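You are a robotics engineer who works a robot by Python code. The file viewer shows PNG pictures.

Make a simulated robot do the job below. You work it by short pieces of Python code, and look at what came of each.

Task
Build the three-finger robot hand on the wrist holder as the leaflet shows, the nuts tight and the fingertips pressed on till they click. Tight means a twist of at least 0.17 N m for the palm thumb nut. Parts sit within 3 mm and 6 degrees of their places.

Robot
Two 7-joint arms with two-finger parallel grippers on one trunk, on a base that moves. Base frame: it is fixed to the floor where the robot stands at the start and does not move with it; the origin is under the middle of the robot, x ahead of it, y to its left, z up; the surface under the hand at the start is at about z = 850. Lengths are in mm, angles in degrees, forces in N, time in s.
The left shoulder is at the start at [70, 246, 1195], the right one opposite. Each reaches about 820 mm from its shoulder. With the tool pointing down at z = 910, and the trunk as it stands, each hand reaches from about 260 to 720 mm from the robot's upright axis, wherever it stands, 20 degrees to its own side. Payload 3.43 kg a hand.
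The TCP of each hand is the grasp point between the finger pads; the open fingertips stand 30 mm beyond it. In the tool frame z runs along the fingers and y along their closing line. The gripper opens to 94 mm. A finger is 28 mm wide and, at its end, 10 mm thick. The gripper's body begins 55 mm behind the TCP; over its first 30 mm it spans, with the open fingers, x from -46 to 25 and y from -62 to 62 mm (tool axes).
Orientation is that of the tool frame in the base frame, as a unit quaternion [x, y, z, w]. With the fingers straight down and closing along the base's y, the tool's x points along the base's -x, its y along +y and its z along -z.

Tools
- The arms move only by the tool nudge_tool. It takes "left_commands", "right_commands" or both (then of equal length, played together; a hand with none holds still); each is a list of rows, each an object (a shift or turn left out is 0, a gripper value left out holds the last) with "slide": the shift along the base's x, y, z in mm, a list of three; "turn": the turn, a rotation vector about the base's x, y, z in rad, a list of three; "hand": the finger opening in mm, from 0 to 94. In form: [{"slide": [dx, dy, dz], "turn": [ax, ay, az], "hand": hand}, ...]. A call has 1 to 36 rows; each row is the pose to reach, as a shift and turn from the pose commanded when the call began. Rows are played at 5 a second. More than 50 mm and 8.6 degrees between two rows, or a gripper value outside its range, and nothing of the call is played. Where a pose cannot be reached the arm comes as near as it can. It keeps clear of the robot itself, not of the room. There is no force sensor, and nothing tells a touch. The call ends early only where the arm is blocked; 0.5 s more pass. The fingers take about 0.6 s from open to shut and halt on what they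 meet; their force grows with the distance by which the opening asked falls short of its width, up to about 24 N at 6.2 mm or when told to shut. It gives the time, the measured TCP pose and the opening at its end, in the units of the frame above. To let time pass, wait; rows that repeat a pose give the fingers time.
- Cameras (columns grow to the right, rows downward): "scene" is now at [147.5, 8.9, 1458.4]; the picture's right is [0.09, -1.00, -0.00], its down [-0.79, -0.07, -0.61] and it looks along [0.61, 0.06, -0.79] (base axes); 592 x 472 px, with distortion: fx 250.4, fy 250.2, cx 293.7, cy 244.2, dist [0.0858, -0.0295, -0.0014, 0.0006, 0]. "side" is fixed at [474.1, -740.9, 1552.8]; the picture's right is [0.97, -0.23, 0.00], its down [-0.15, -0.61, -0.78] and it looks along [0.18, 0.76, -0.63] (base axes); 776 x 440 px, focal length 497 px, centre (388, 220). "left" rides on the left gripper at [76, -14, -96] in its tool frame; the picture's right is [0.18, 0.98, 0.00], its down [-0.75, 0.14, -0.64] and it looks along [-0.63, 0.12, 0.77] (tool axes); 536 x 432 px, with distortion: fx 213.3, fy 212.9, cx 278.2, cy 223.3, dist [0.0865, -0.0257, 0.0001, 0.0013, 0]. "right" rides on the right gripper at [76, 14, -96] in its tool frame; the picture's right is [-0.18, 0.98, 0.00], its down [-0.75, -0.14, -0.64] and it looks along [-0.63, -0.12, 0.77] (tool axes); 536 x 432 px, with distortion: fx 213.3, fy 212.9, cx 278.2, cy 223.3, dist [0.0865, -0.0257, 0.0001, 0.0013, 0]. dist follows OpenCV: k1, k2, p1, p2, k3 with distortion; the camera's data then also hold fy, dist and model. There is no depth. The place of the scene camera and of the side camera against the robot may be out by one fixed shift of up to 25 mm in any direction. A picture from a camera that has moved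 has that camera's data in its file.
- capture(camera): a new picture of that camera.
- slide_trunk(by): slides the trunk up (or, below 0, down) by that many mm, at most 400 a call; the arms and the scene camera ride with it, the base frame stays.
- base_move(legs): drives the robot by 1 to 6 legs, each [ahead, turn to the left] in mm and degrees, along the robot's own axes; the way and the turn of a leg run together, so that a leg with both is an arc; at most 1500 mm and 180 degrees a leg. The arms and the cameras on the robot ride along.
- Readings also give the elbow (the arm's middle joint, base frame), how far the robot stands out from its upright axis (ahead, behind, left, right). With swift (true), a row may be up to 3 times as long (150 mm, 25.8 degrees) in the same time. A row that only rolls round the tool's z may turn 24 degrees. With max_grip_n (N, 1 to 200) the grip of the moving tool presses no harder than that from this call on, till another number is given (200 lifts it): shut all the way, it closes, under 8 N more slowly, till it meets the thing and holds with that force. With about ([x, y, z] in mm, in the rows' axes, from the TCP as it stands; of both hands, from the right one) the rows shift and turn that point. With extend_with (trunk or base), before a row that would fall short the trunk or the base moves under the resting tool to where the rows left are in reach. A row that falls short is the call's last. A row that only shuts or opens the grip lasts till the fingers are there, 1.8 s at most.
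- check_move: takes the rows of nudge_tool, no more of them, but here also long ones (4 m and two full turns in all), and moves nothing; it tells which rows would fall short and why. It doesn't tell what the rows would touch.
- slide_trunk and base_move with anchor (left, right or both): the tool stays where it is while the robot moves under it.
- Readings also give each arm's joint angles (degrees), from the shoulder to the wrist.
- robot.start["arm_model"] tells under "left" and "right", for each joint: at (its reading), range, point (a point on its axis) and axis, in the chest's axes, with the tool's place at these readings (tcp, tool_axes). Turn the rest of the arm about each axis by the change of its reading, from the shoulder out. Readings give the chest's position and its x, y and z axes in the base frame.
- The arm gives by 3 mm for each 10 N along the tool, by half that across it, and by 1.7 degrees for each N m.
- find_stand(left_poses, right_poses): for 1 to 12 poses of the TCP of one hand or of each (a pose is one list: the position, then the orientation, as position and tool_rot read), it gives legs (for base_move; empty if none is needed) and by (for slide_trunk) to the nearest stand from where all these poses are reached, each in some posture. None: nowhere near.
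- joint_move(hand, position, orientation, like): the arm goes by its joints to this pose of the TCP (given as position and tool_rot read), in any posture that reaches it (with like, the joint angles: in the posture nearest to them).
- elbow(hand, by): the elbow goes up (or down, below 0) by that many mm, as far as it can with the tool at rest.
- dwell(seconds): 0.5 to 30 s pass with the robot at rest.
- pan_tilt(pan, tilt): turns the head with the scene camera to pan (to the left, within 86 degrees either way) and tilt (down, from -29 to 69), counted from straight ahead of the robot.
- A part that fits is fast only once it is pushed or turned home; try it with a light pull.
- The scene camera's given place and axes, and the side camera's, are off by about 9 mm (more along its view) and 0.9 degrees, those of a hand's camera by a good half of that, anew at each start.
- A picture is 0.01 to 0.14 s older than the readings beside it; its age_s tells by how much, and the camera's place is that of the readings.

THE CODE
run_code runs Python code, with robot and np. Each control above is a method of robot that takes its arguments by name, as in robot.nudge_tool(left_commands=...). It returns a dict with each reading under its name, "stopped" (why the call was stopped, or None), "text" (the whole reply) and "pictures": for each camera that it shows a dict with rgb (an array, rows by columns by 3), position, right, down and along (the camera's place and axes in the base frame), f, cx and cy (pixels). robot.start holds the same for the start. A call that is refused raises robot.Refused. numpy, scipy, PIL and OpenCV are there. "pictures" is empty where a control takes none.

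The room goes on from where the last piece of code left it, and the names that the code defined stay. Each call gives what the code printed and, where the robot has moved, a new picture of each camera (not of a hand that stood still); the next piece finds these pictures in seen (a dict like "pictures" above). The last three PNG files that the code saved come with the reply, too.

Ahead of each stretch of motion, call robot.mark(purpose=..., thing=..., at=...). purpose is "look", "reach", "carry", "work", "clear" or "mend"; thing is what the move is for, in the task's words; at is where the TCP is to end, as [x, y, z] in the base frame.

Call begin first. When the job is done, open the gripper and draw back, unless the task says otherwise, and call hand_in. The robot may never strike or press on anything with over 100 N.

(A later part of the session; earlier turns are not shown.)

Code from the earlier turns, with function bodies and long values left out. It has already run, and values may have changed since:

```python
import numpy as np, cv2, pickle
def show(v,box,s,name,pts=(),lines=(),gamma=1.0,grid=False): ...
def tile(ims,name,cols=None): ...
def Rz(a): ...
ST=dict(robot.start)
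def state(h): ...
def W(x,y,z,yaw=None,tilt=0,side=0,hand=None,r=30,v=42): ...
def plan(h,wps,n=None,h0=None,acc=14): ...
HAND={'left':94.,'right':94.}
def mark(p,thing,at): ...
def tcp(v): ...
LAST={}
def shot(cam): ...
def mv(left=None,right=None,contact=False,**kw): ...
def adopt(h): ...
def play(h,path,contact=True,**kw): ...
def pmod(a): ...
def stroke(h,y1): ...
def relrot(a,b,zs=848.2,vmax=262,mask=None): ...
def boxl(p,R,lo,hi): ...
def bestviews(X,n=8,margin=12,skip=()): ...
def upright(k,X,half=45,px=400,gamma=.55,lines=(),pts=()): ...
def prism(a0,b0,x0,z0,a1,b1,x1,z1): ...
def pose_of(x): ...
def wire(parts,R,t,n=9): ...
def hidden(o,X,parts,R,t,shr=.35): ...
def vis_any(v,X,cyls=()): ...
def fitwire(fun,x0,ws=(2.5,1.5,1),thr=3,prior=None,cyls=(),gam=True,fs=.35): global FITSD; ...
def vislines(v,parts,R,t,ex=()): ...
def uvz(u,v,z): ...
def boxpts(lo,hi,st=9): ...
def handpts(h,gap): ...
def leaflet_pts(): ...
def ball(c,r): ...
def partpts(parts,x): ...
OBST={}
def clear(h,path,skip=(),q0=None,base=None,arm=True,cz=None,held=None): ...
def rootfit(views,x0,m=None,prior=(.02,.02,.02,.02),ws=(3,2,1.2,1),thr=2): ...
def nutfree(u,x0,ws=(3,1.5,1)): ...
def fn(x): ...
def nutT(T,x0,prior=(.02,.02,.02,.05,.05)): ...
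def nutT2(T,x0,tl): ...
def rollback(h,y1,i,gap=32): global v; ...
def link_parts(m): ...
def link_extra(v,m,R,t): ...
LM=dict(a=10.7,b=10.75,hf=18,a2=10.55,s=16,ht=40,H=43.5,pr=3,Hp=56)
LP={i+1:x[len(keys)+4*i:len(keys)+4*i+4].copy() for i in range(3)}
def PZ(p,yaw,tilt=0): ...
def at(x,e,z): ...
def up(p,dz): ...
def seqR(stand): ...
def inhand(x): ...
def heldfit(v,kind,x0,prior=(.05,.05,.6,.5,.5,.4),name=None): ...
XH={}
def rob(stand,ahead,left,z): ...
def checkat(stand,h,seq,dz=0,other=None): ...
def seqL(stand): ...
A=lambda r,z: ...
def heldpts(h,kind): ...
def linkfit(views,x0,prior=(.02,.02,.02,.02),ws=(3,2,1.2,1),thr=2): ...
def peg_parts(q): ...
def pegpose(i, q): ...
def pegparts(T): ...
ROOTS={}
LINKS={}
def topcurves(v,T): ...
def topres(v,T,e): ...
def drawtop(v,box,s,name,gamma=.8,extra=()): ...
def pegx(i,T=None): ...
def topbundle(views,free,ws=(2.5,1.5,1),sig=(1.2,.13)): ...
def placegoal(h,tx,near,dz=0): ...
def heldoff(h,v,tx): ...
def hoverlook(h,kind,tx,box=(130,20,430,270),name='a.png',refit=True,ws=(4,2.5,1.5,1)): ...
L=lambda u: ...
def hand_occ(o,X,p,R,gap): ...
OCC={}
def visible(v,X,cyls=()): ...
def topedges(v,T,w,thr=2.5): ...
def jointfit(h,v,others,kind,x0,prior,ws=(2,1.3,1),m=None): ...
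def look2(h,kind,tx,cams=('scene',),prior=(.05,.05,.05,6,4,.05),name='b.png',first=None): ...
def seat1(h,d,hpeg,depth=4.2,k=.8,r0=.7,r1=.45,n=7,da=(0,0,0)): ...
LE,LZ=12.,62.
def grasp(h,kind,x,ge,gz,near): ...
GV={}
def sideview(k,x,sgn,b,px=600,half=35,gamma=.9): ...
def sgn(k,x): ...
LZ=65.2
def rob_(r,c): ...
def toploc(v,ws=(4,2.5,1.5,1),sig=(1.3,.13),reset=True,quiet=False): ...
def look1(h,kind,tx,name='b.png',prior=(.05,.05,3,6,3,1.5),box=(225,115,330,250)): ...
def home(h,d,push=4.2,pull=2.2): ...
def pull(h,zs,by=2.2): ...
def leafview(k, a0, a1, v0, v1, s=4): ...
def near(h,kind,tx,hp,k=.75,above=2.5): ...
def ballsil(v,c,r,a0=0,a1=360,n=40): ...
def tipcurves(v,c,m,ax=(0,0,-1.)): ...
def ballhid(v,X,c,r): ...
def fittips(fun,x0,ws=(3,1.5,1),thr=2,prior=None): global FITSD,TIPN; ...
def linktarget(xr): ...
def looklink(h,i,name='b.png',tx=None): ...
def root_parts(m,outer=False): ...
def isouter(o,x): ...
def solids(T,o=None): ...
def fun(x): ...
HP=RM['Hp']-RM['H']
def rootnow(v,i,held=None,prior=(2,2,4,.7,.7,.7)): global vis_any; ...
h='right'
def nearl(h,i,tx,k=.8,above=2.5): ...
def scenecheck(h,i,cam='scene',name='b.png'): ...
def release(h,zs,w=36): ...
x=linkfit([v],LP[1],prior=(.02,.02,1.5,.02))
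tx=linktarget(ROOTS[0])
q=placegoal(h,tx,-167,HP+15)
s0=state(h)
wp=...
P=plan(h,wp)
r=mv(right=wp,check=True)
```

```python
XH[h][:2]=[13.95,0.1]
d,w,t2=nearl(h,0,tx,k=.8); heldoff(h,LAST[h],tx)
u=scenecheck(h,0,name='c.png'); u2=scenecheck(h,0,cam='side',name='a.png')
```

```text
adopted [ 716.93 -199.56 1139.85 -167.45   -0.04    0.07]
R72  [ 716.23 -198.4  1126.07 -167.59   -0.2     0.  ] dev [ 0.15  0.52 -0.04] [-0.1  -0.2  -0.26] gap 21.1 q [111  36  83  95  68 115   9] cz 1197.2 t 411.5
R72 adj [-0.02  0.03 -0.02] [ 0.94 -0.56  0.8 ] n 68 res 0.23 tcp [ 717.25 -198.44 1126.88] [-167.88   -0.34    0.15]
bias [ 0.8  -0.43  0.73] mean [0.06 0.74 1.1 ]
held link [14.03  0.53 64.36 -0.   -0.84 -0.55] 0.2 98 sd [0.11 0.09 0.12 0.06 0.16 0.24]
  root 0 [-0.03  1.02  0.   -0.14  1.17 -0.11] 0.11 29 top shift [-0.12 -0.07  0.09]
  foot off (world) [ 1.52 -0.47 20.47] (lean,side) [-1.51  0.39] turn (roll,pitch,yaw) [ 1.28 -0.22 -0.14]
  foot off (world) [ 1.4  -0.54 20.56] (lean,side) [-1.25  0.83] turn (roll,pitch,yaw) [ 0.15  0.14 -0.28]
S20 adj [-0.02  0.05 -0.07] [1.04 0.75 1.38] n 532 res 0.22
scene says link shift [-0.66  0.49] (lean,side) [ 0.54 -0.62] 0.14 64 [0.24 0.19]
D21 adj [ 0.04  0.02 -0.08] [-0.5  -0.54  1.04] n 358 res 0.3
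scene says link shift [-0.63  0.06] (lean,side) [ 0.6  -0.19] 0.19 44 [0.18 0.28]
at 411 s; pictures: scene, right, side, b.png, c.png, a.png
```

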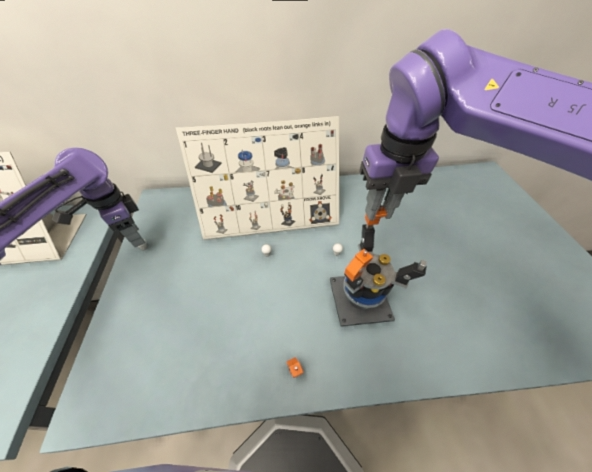

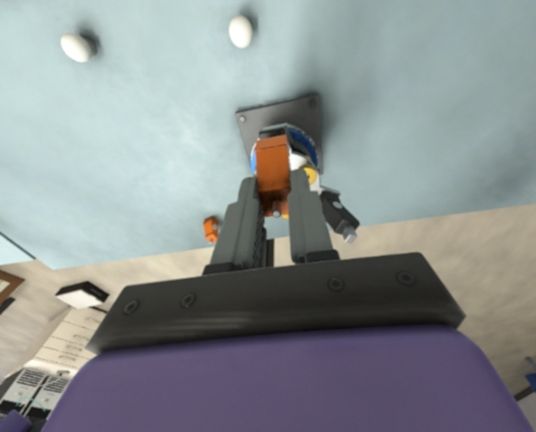

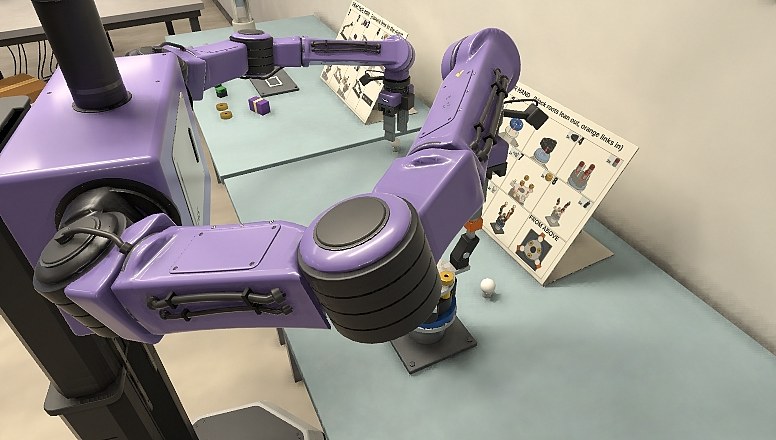

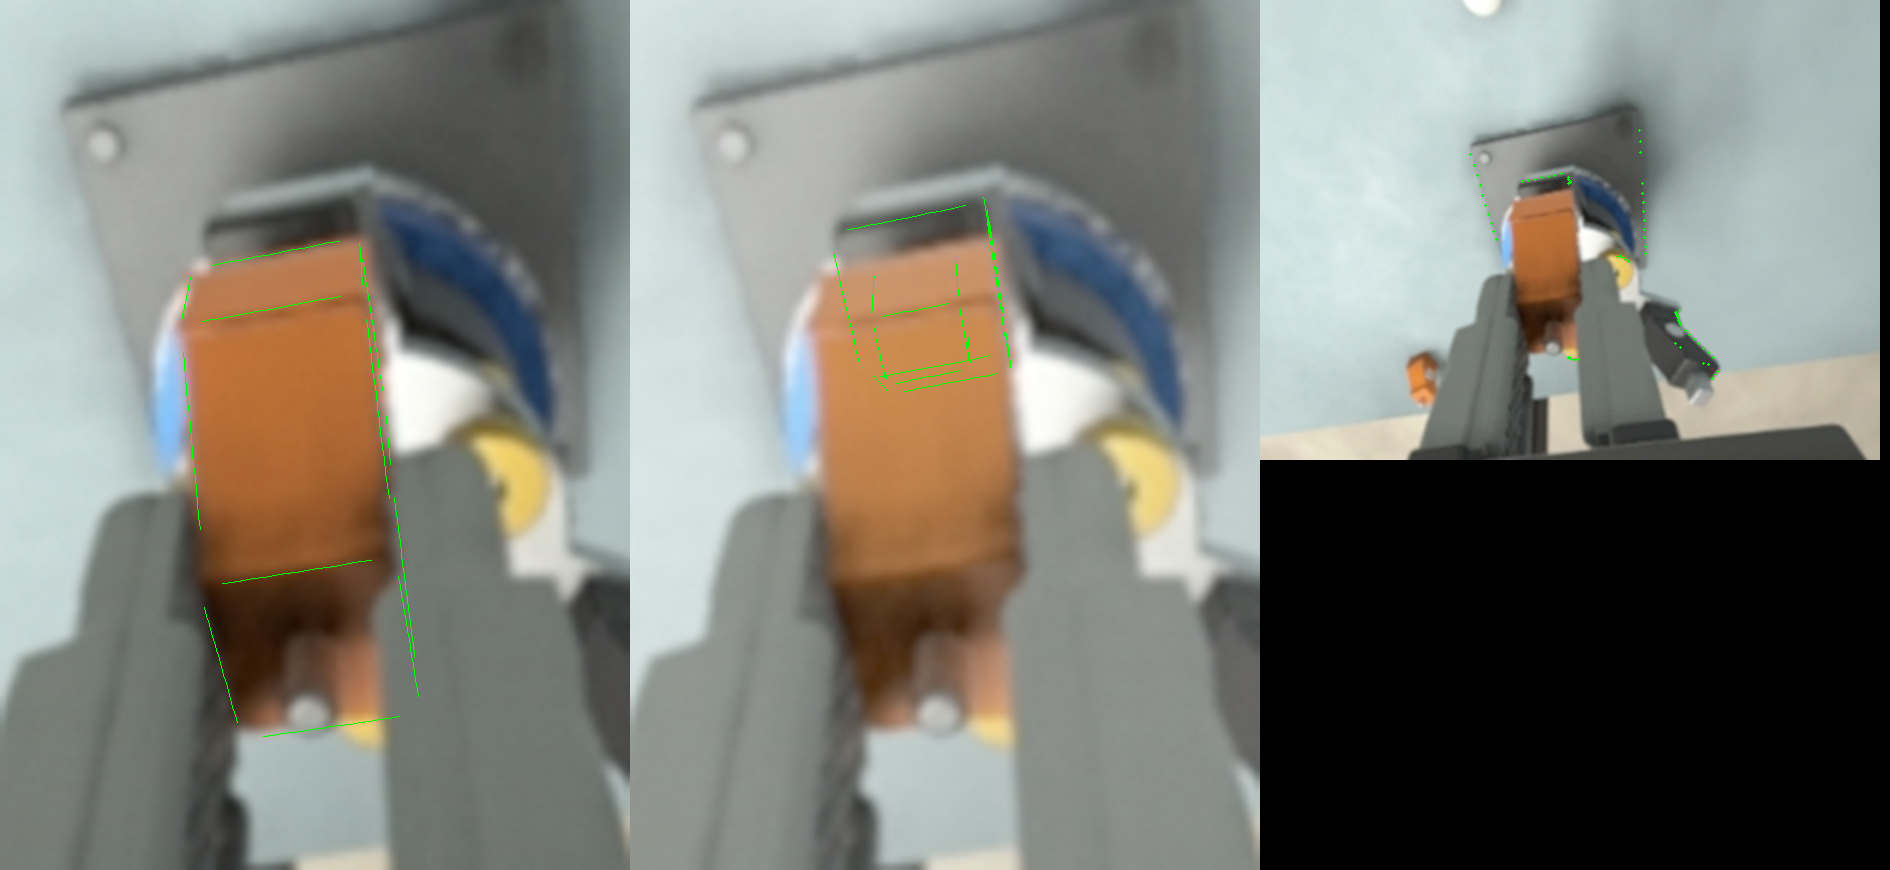

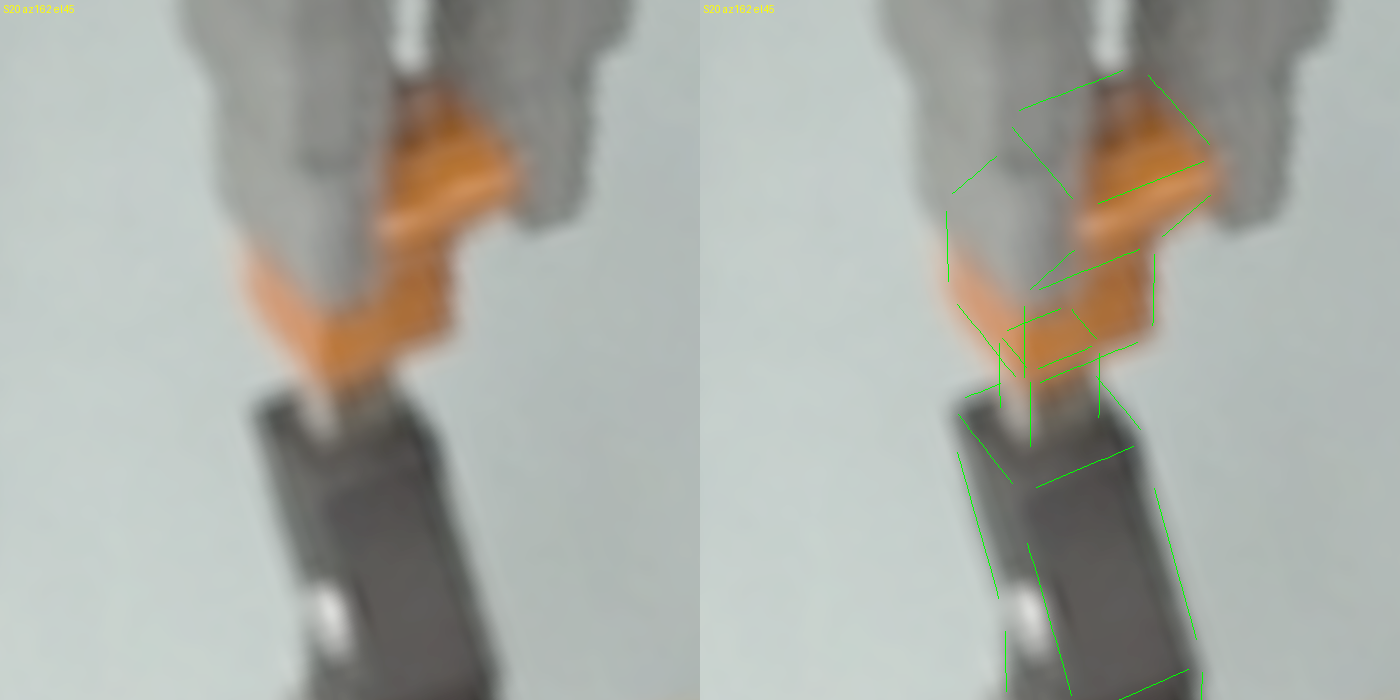

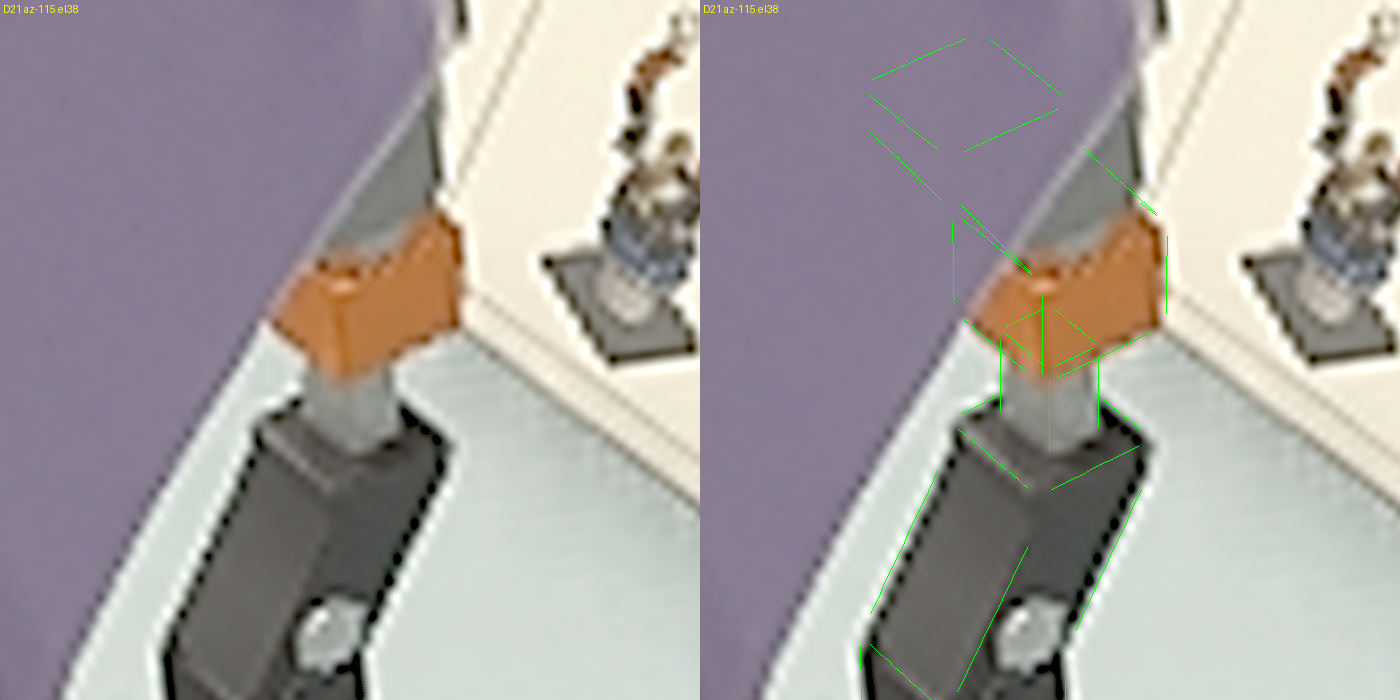

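```python
dd=Rz(tx[3])@[-0.7,0.55,0]; dd[2]=20.0
mark('work','orange link',placegoal(h,tx,-167))
adopt(h); seat1(h,dd,HP,depth=4.2,k=1,da=(.2,0,0))
d,w,t2=looklink(h,0); heldoff(h,LAST[h],tx)
```

```text
adopted [ 717.25 -198.44 1126.88 -167.88   -0.34    0.15]
R73  [ 716.45 -198.06 1119.9  -167.68   -0.34    0.15] dev [-2.31  1.75 -1.08] [ 0.01 -0.13  0.32] gap 21.1 q [110  36  83  96  68 114  10] cz 1197.2 t 413.8
R73 adj [-0.05  0.01  0.02] [ 1.57 -0.16  1.04] n 97 res 0.22 tcp [ 715.68 -196.59 1119.88] [-167.33   -0.44    0.22]
bias [0.04 1.05 0.71] mean [0.06 0.78 1.05]
held link [14.07  0.54 64.3   0.01 -0.87 -0.26] 0.23 105 sd [0.1  0.09 0.14 0.06 0.15 0.19]
  root 0 [-0.03 -0.02  0.   -1.15  0.13 -0.33] 0.11 51 top shift [-0.26 -0.45  0.1 ]
  foot off (world) [ 0.19  1.86 13.48] (lean,side) [-0.63 -1.8 ] turn (roll,pitch,yaw) [ 0.27 -0.11  1.41]
  foot off (world) [-0.07  1.41 13.58] (lean,side) [-0.24 -1.39] turn (roll,pitch,yaw) [0.22 0.24 0.26]
at 414 s; pictures: scene, right, side, b.png
```

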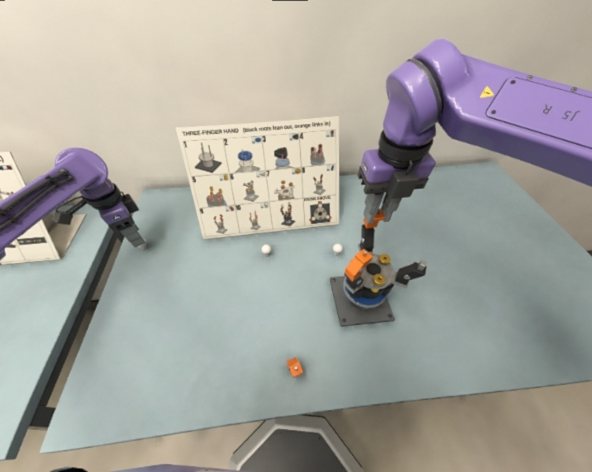

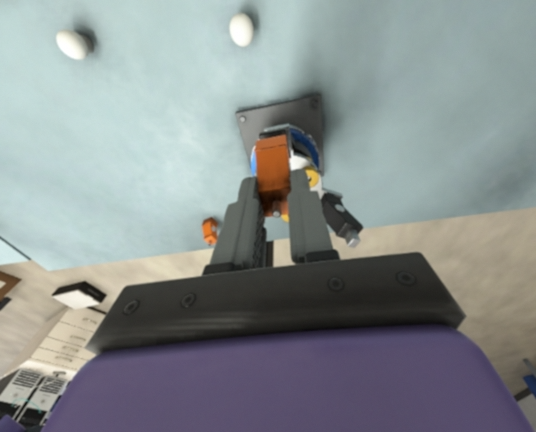

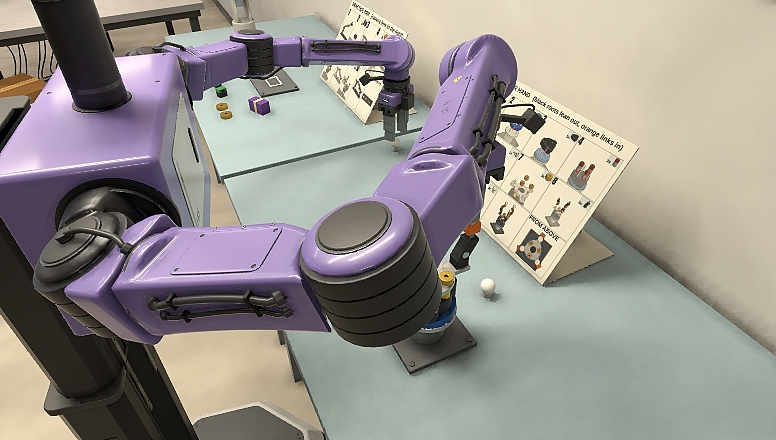

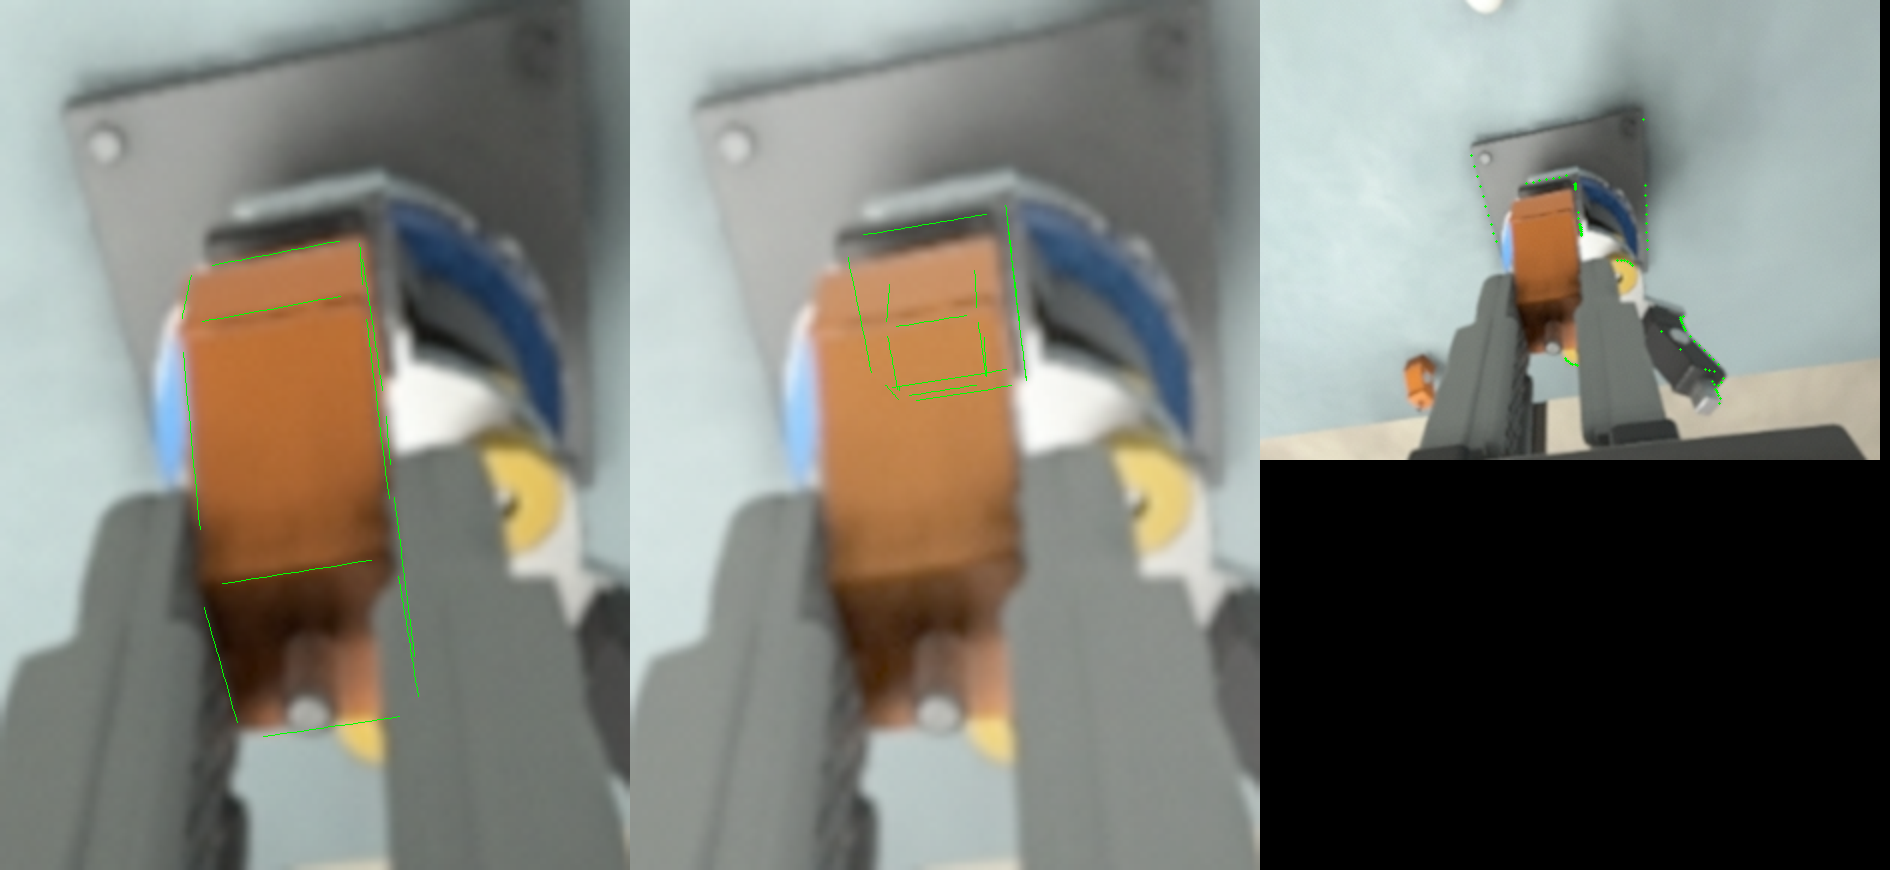

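```python
def home2(h,d,sh,push=2.6):
    s0=state(h); a=list(s0[3:]); zs=s0[2]-d; n=int(np.ceil(d/3.4)); zz=list(np.linspace(s0[2],zs,n+1)[1:])+[zs-push*.6,zs-push]
    play(h,[[*(s0[:2]+np.array(sh[:2])*min(1,(j+1)/2)),z,*a,0] for j,z in enumerate(zz)]); return zs
zs=home2(h,12.6,Rz(tx[3])@[-.1,.7,0])
d,w,t2=looklink(h,0); heldoff(h,LAST[h],tx); print(zs)
u2=scenecheck(h,0,cam='side',name='a.png')
```

```text
R74  [ 716.7  -198.72 1104.7  -167.68   -0.34    0.15] dev [-2.35  2.01  1.33] [ 0.08 -0.3   0.36] gap 21.1 q [109  37  83  96  68 112  11] cz 1196.9 t 415.0
R74 adj [-0.02  0.02  0.03] [ 0.3  -1.2   0.82] n 71 res 0.22 tcp [ 714.62 -198.   1106.87] [-167.28   -0.62    0.16]
bias [-1.28  0.3   2.91] mean [-0.09  0.73  1.26]
held link [14.37  0.89 62.18  0.02 -0.83 -1.78] 0.24 108 sd [0.17 0.11 0.48 0.07 0.17 0.34]
  root 0 [-0.01  0.54  0.    1.46  1.15  0.01] 0.08 33 top shift [-0.1  -0.08  0.07]
  foot off (world) [-0.85  0.2   0.56] (lean,side) [ 0.77 -0.41] turn (roll,pitch,yaw) [ 1.28  0.17 -1.15]
  foot off (world) [-0.95  0.12  0.63] (lean,side) [ 0.9  -0.32] turn (roll,pitch,yaw) [0.15 0.43 0.31]
1107.2963302243322
D22 adj [ 0.03  0.09 -0.04] [1.31 0.09 0.21] n 359 res 0.32
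scene says link shift [ 0.98 -0.69] (lean,side) [-0.81  0.88] 0.2 33 [0.22 0.31]
at 415 s; pictures: scene, right, side, b.png, a.png
```

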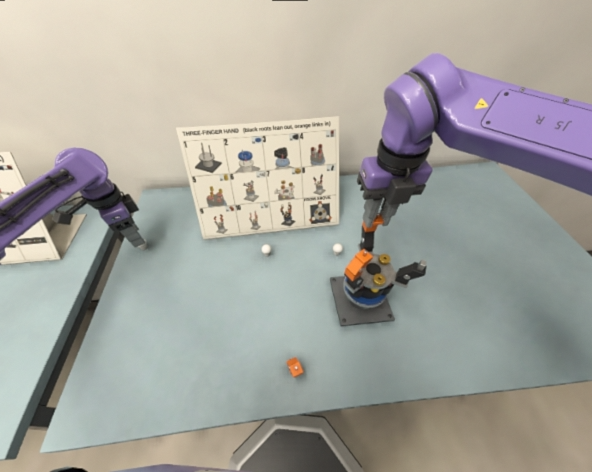

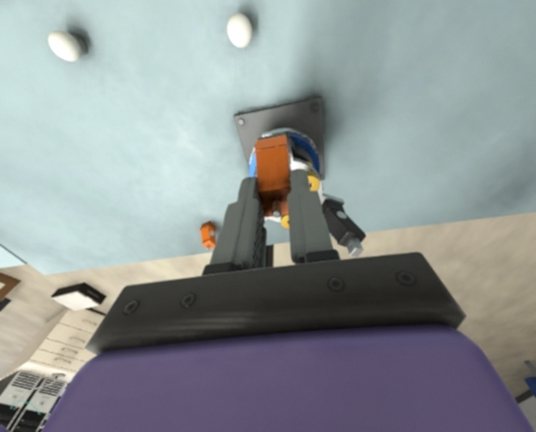

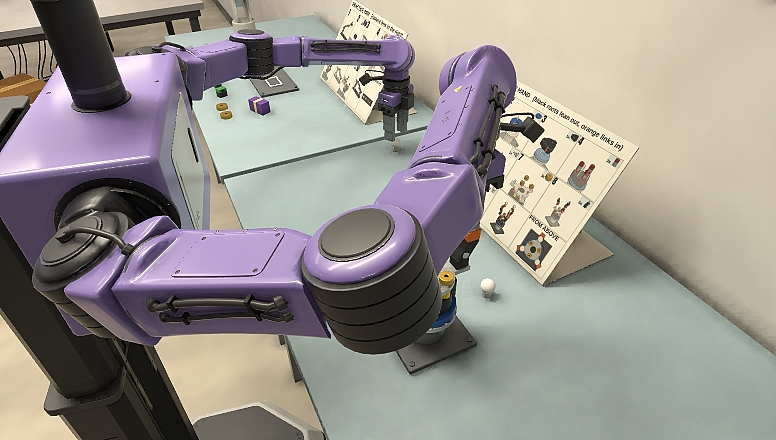

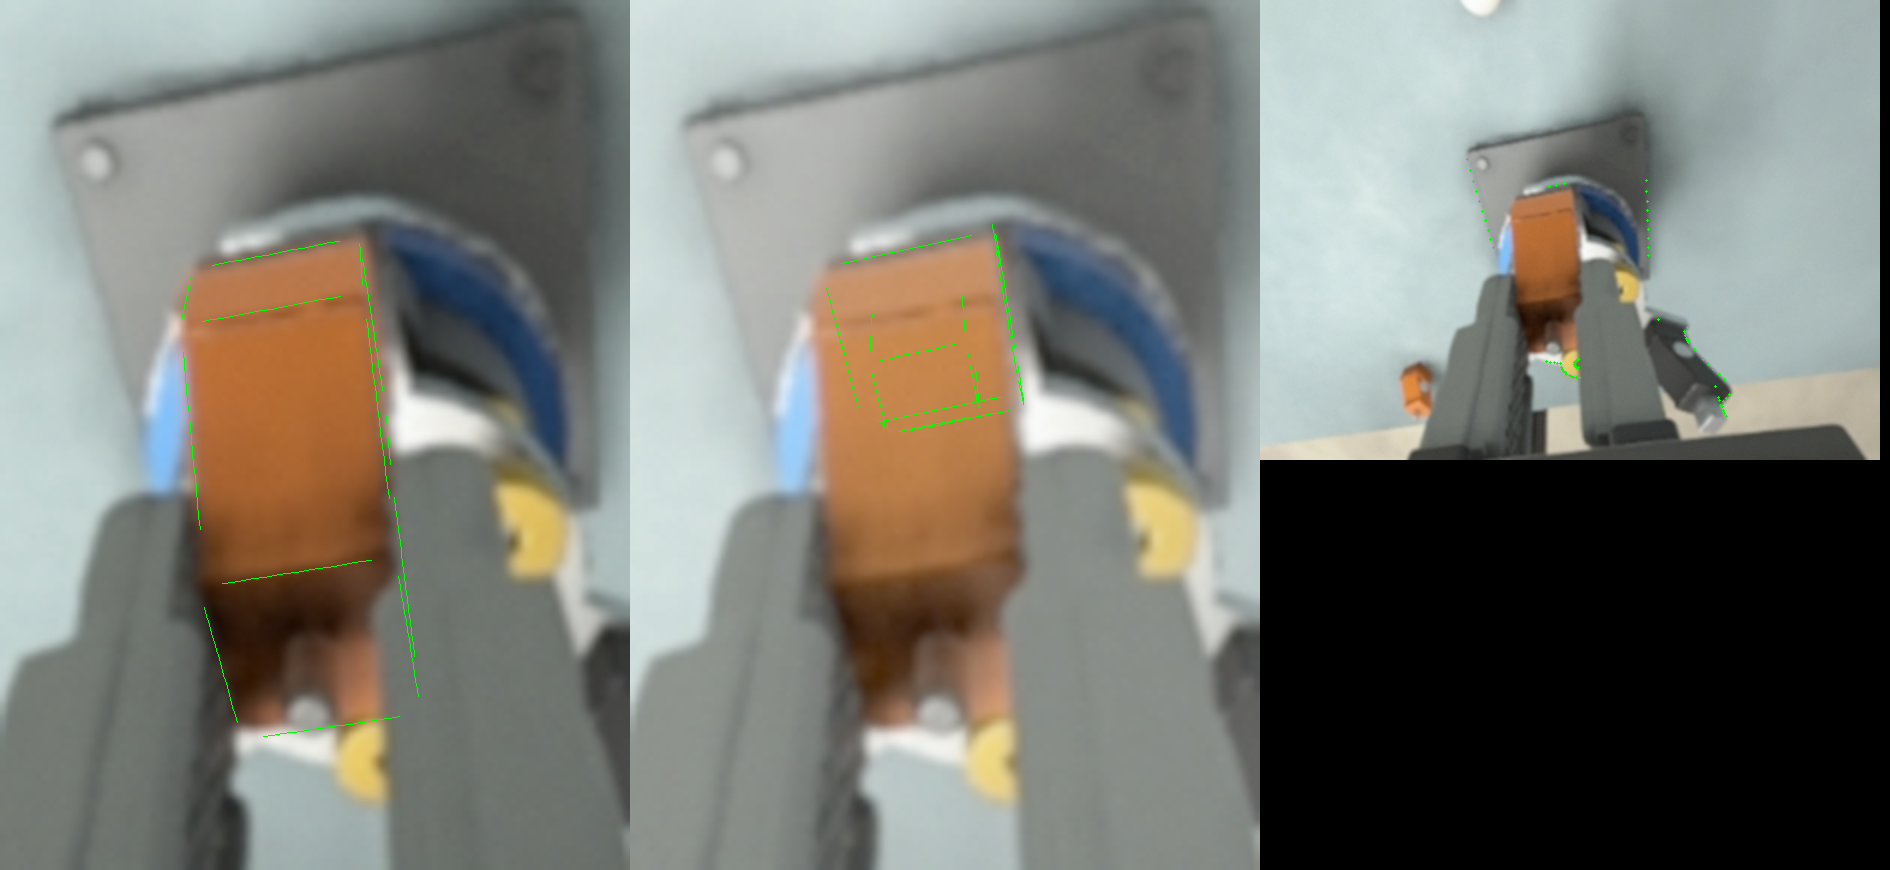

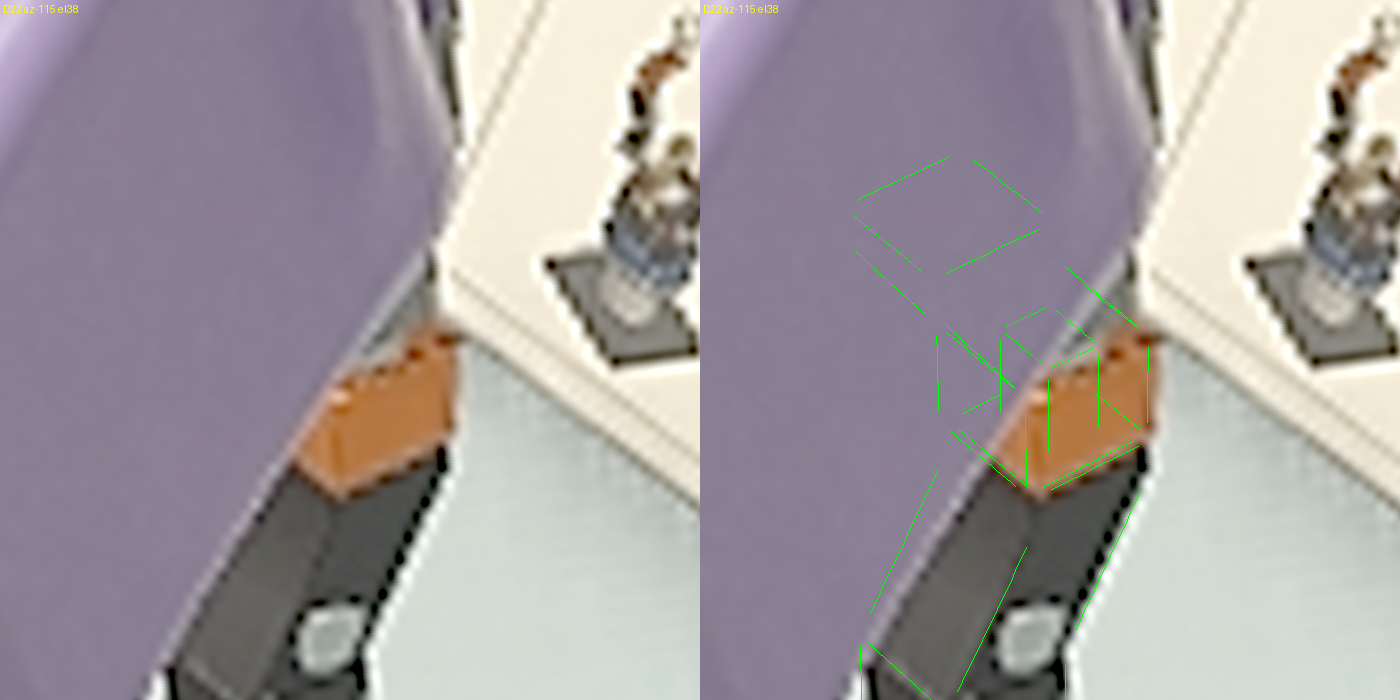

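```python
def addlink(i,tx):
    LINKS[i]=np.r_[tx[:2],1042.5,tx[3]]; OBST['L%d'%i]=np.vstack([partpts(link_parts(LM),LINKS[i]),np.linspace(at(LINKS[i],16.1,46),at(LINKS[i],16.1,58),5)])
addlink(0,tx)
s0=state(h); g=at(LP[2],LE,LZ)
wp=[W(*s0[:2],1158,s0[3],hand=38,r=18,v=30),W(600,-85,1165,-160,hand=42,r=70),W(g[0],g[1],1050,LP[2][3],hand=44,r=60),W(g[0],g[1],954,LP[2][3],hand=44,v=26)]
HAND[h]=36; P=plan(h,wp); clear(h,P); clear(h,np.vstack([P,[[*g,LP[2][3],0,0,44]]]),skip=('o2','L0','R0')); HAND[h]=0
r=mv(right=wp,check=True); print(r['text'][:200], len(P)); print(P.round(0))
```

```text
{'o2': (28.5, 14), 'R0': (26.9, 0), 'L1': (38.6, 4), 'L0': (7.1, 0)}
q end [ 91.  18.  80. 126.  55.  98.  51.   0.] max ik err 0.0
{'table': (34.9, 15), 'L1': (38.6, 4)}
q end [ 87.  17.  75. 124.  51.  94.  53.   0.] max ik err 0.0
15 rows; every row is in reach
every row is in reach 15
[[ 717. -199. 1113. -168.   -0.    0.   36.]
 [ 717. -199. 1134. -168.   -0.    0.   37.]
 [ 706. -188. 1159. -167.   -0.    0.   38.]
 [ 677. -160. 1160. -165.    0.    0.   39.]
 [ 649. -132. 1162. -163.    0.    0.   40.]
 [ 618. -107. 1159. -161.    0.    0.   41.]
 [ 585.  -88. 1145. -159.    0.    0.   42.]
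 [ 554.  -77. 1122. -156.    0.    0.   43.]
 [ 525.  -73. 1095. -154.    0.    0.   43.]
 [ 499.  -68. 1067. -152.    0.    0.   44.]
 [ 484.  -66. 1037. -151.    0.    0.   44.]
 [ 477.  -65. 1009. -150.    0.    0.   44.]
 [ 476.  -64.  983. -150.    0.    0.   44.]
 [ 476.  -64.  962. -150.    0.    0.   44.]
 [ 476.  -64.  954. -150.    0.    0.   44.]]
at 415 s; pictures: scene, side
```

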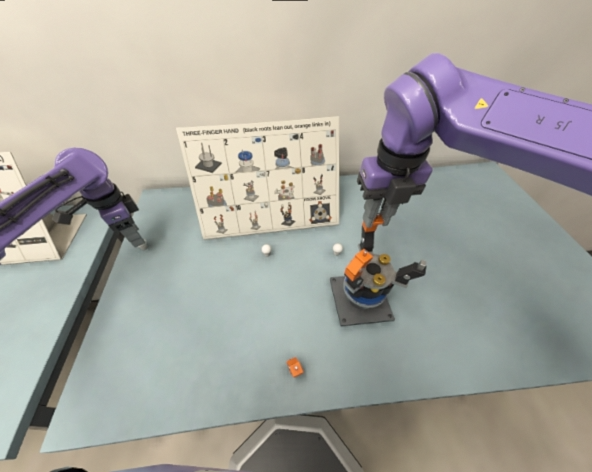

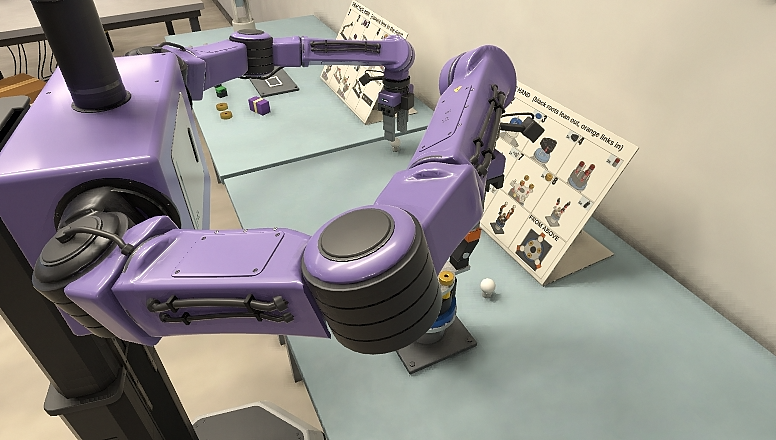

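```python
mark('clear','orange link',[*s0[:2],1158]); release(h,zs)
mark('reach','orange link',[g[0],g[1],954]); mv(right=wp)
v=LAST[h]; x=linkfit([v],LP[2],prior=(.02,.02,1.5,.02)); print(x-LP[2]); p,R=tcp(v); print(ST['right_elbow'])
u=shot('scene'); OCC[u]=[(p,R,44)]; u2=shot('side')
tile([upright(v,at(x,8,25),45,560,gamma=.9,lines=vislines(v,link_parts(LM),*pose_of(x),link_extra(v,LM,*pose_of(x)))),upright(u,LINKS[0][:3]+[0,0,5],60,560,gamma=.7,lines=vislines(u,link_parts(LM),*pose_of(LINKS[0]))),upright(u2,LINKS[0][:3]+[0,0,5],60,560,gamma=.7,lines=vislines(u2,link_parts(LM),*pose_of(LINKS[0])))],'a.png')
```

```text
R75  [ 716.7  -198.72 1107.9  -167.68   -0.34    0.15] dev [-1.01 -0.41 -1.45] [-0.02  0.16  0.25] gap 36.0 q [109  37  83  96  68 113  10] cz 1198.9 t 416.1
R76  [ 475.74  -64.24  952.13 -150.17    0.05   -0.11] dev [ 0.11  0.18 -2.14] [0.08 0.11 0.01] gap 43.6 q [ 91  18  79 127  55  97  52] cz 1198.5 t 419.6
link [ 486.99  -58.37  851.19 -150.17] 0.29 118 sd [0.21 0.08 0.65 0.25]
[0.94 0.07 3.25 0.02]
[567.3, -383.6, 1197.7]
at 420 s; pictures: scene, right, side, a.png
```

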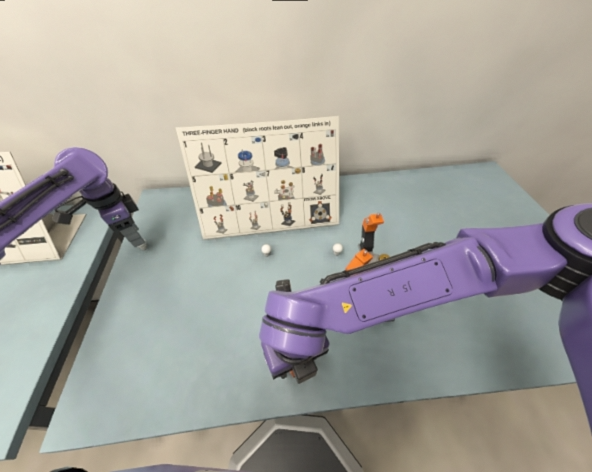

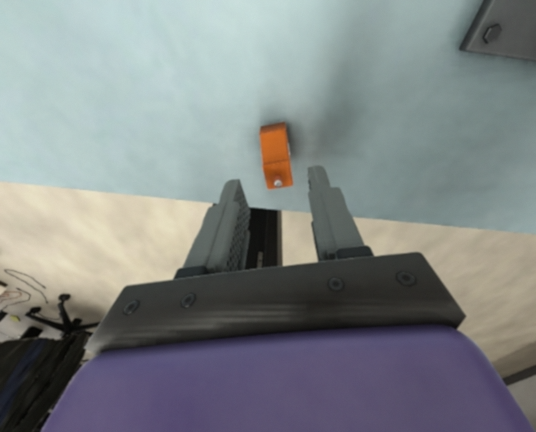

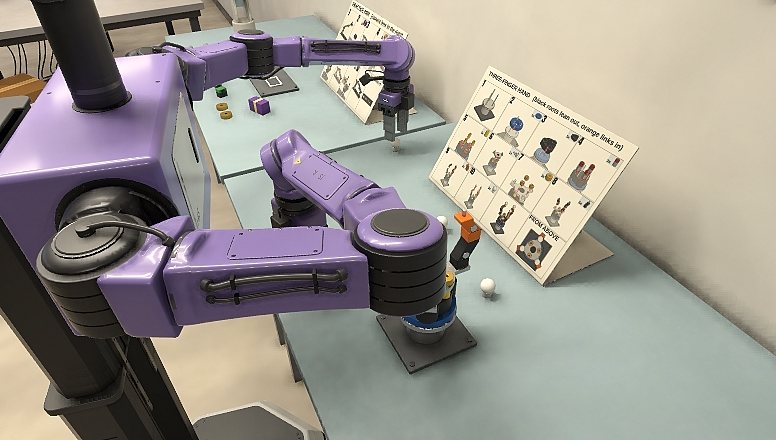

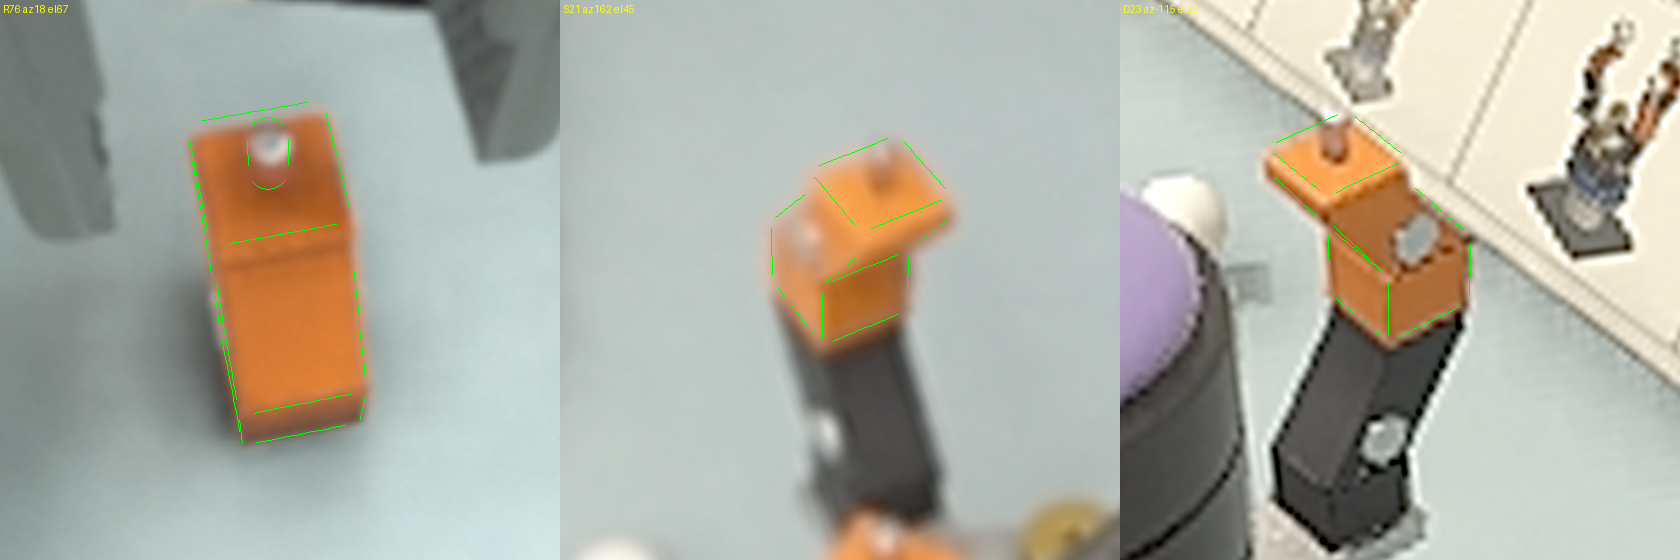

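```python
x=linkfit([v],np.r_[LP[2][:2],848.2,LP[2][3]],prior=(.02,.02,20,.02)); print(x-LP[2])
if np.abs(x-LP[2])[:2].max()<2.5:
    LP[2]=x; mark('reach','orange link',at(x,LE,LZ)); grasp(h,'link',x,LE,LZ+.4,-150); print(XH[h], ST['right_finger_gap'])
    tile([show(GV[h][0]+'t',(225,115,330,250),6,None,gamma=.9,lines=vislines(GV[h][0]+'t',link_parts(LM),*inhand(XH[h]))),show('R63t',(225,115,330,250),6,None,gamma=.9)],'a.png')
```

```text
link [ 486.1   -58.6   848.2  -150.26] 0.26 114 sd [0.08 0.08 0.02 0.31]
[ 0.05 -0.17  0.27 -0.08]
R77  [ 474.43  -64.66  914.88 -150.21    0.01   -0.05] dev [-1.77 -0.15  1.54] [0.05 0.04 0.08] gap 43.6 q [ 88  17  74 125  51  93  54] cz 1198.5 t 421.2
link [ 487.13  -58.95  850.11 -150.57] 0.28 121 sd [0.25 0.09 0.4  0.21]
foot in tool [13.86  1.41 64.77] yaw diff -0.3611704037505774
R78  [ 474.43  -64.66  914.88 -150.21    0.01   -0.05] dev [-0.43  0.2   0.26] [0.02 0.02 0.08] gap 21.0 q [ 88  17  74 125  51  93  54] cz 1198.5 t 421.9
held link [13.68  0.75 64.77 -0.   -0.71  0.01] 0.23 105 sd [0.11 0.08 0.06 0.06 0.13 0.09]
[13.68  0.75 64.77 -0.   -0.71  0.01] 21.0
at 422 s; pictures: scene, right, side, a.png
```

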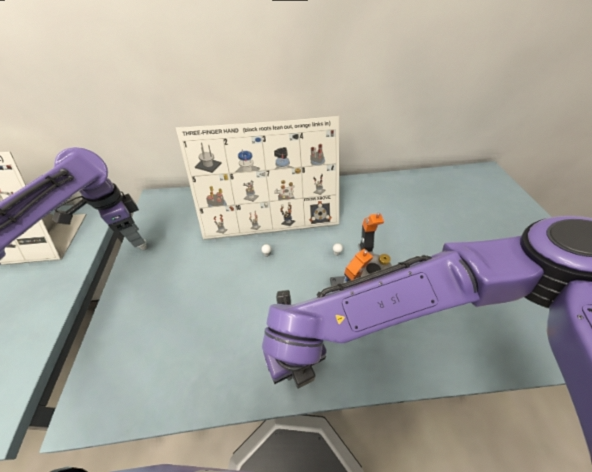

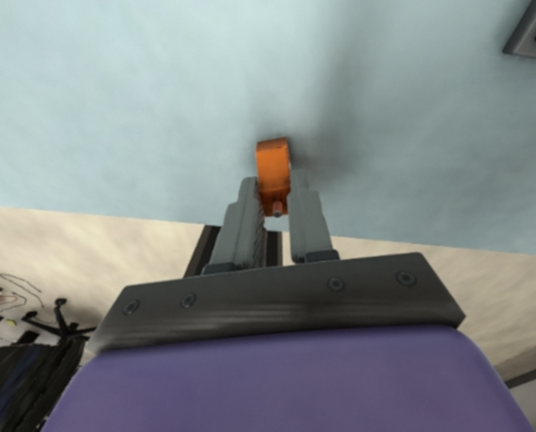

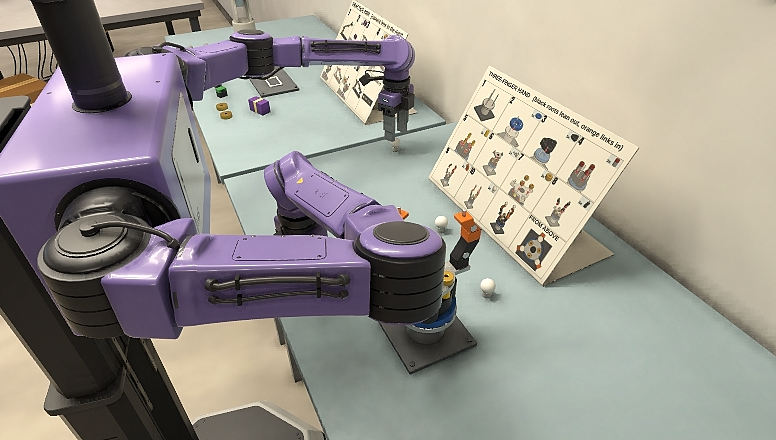

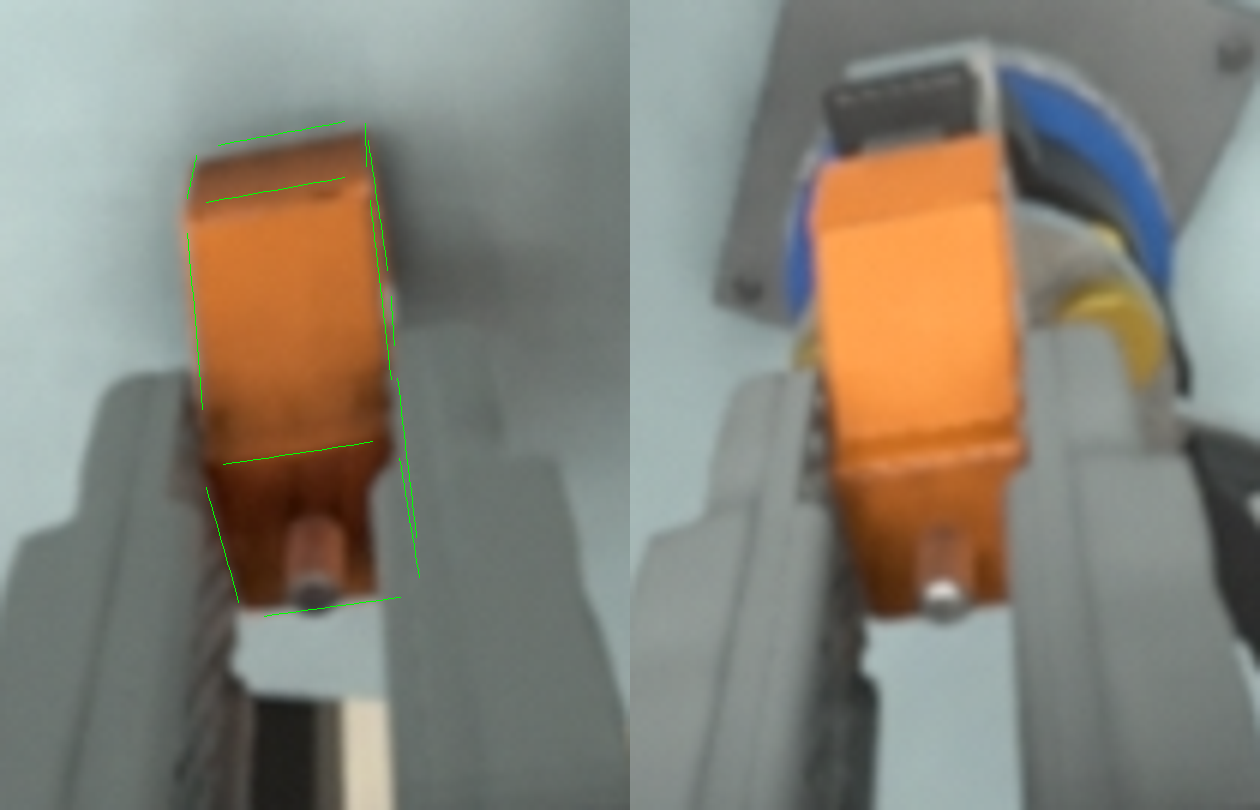

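```python
OBST.pop('o2',None); XH[h]=heldfit(LAST[h],'link',[13.2,.4,66.4,0,0,0],prior=(.05,.05,20,6,4,4)); XH[h][4]=-.2; XH[h][1]=.3
tx=linktarget(ROOTS[2]); q=placegoal(h,tx,-287,HP+15); print(q); s0=state(h)
wp=[W(*s0[:2],1010,s0[3]-8,r=45,v=30),W(505,-175,1135,-205,r=70,v=38),W(590,-262,1162,-265,r=50,v=38),W(q[0],q[1],q[2]+12,*q[3:],r=10,v=26),W(*q,v=12)]
P=plan(h,wp); clear(h,P,held=heldpts(h,'link')); r=mv(right=wp,check=True); print(r['text'][:300],len(P))
```

```text
held link [11.85  0.6  66.4  -0.   -0.8  -0.87] 0.26 113 sd [0.1  0.09 0.02 0.06 0.14 0.2 ]
[ 641.54 -267.2  1140.49 -287.6    -0.87   -0.2 ]
{'table': (9.1, 0), 'R2': (16.2, 24), 'L1': (59.5, 6)}
q end [104.  54.  97. 114.  57. 131. 124.   0.] max ik err 0.0
25 rows; every row is in reach
every row is in reach 25
at 422 s; pictures: scene, side
```

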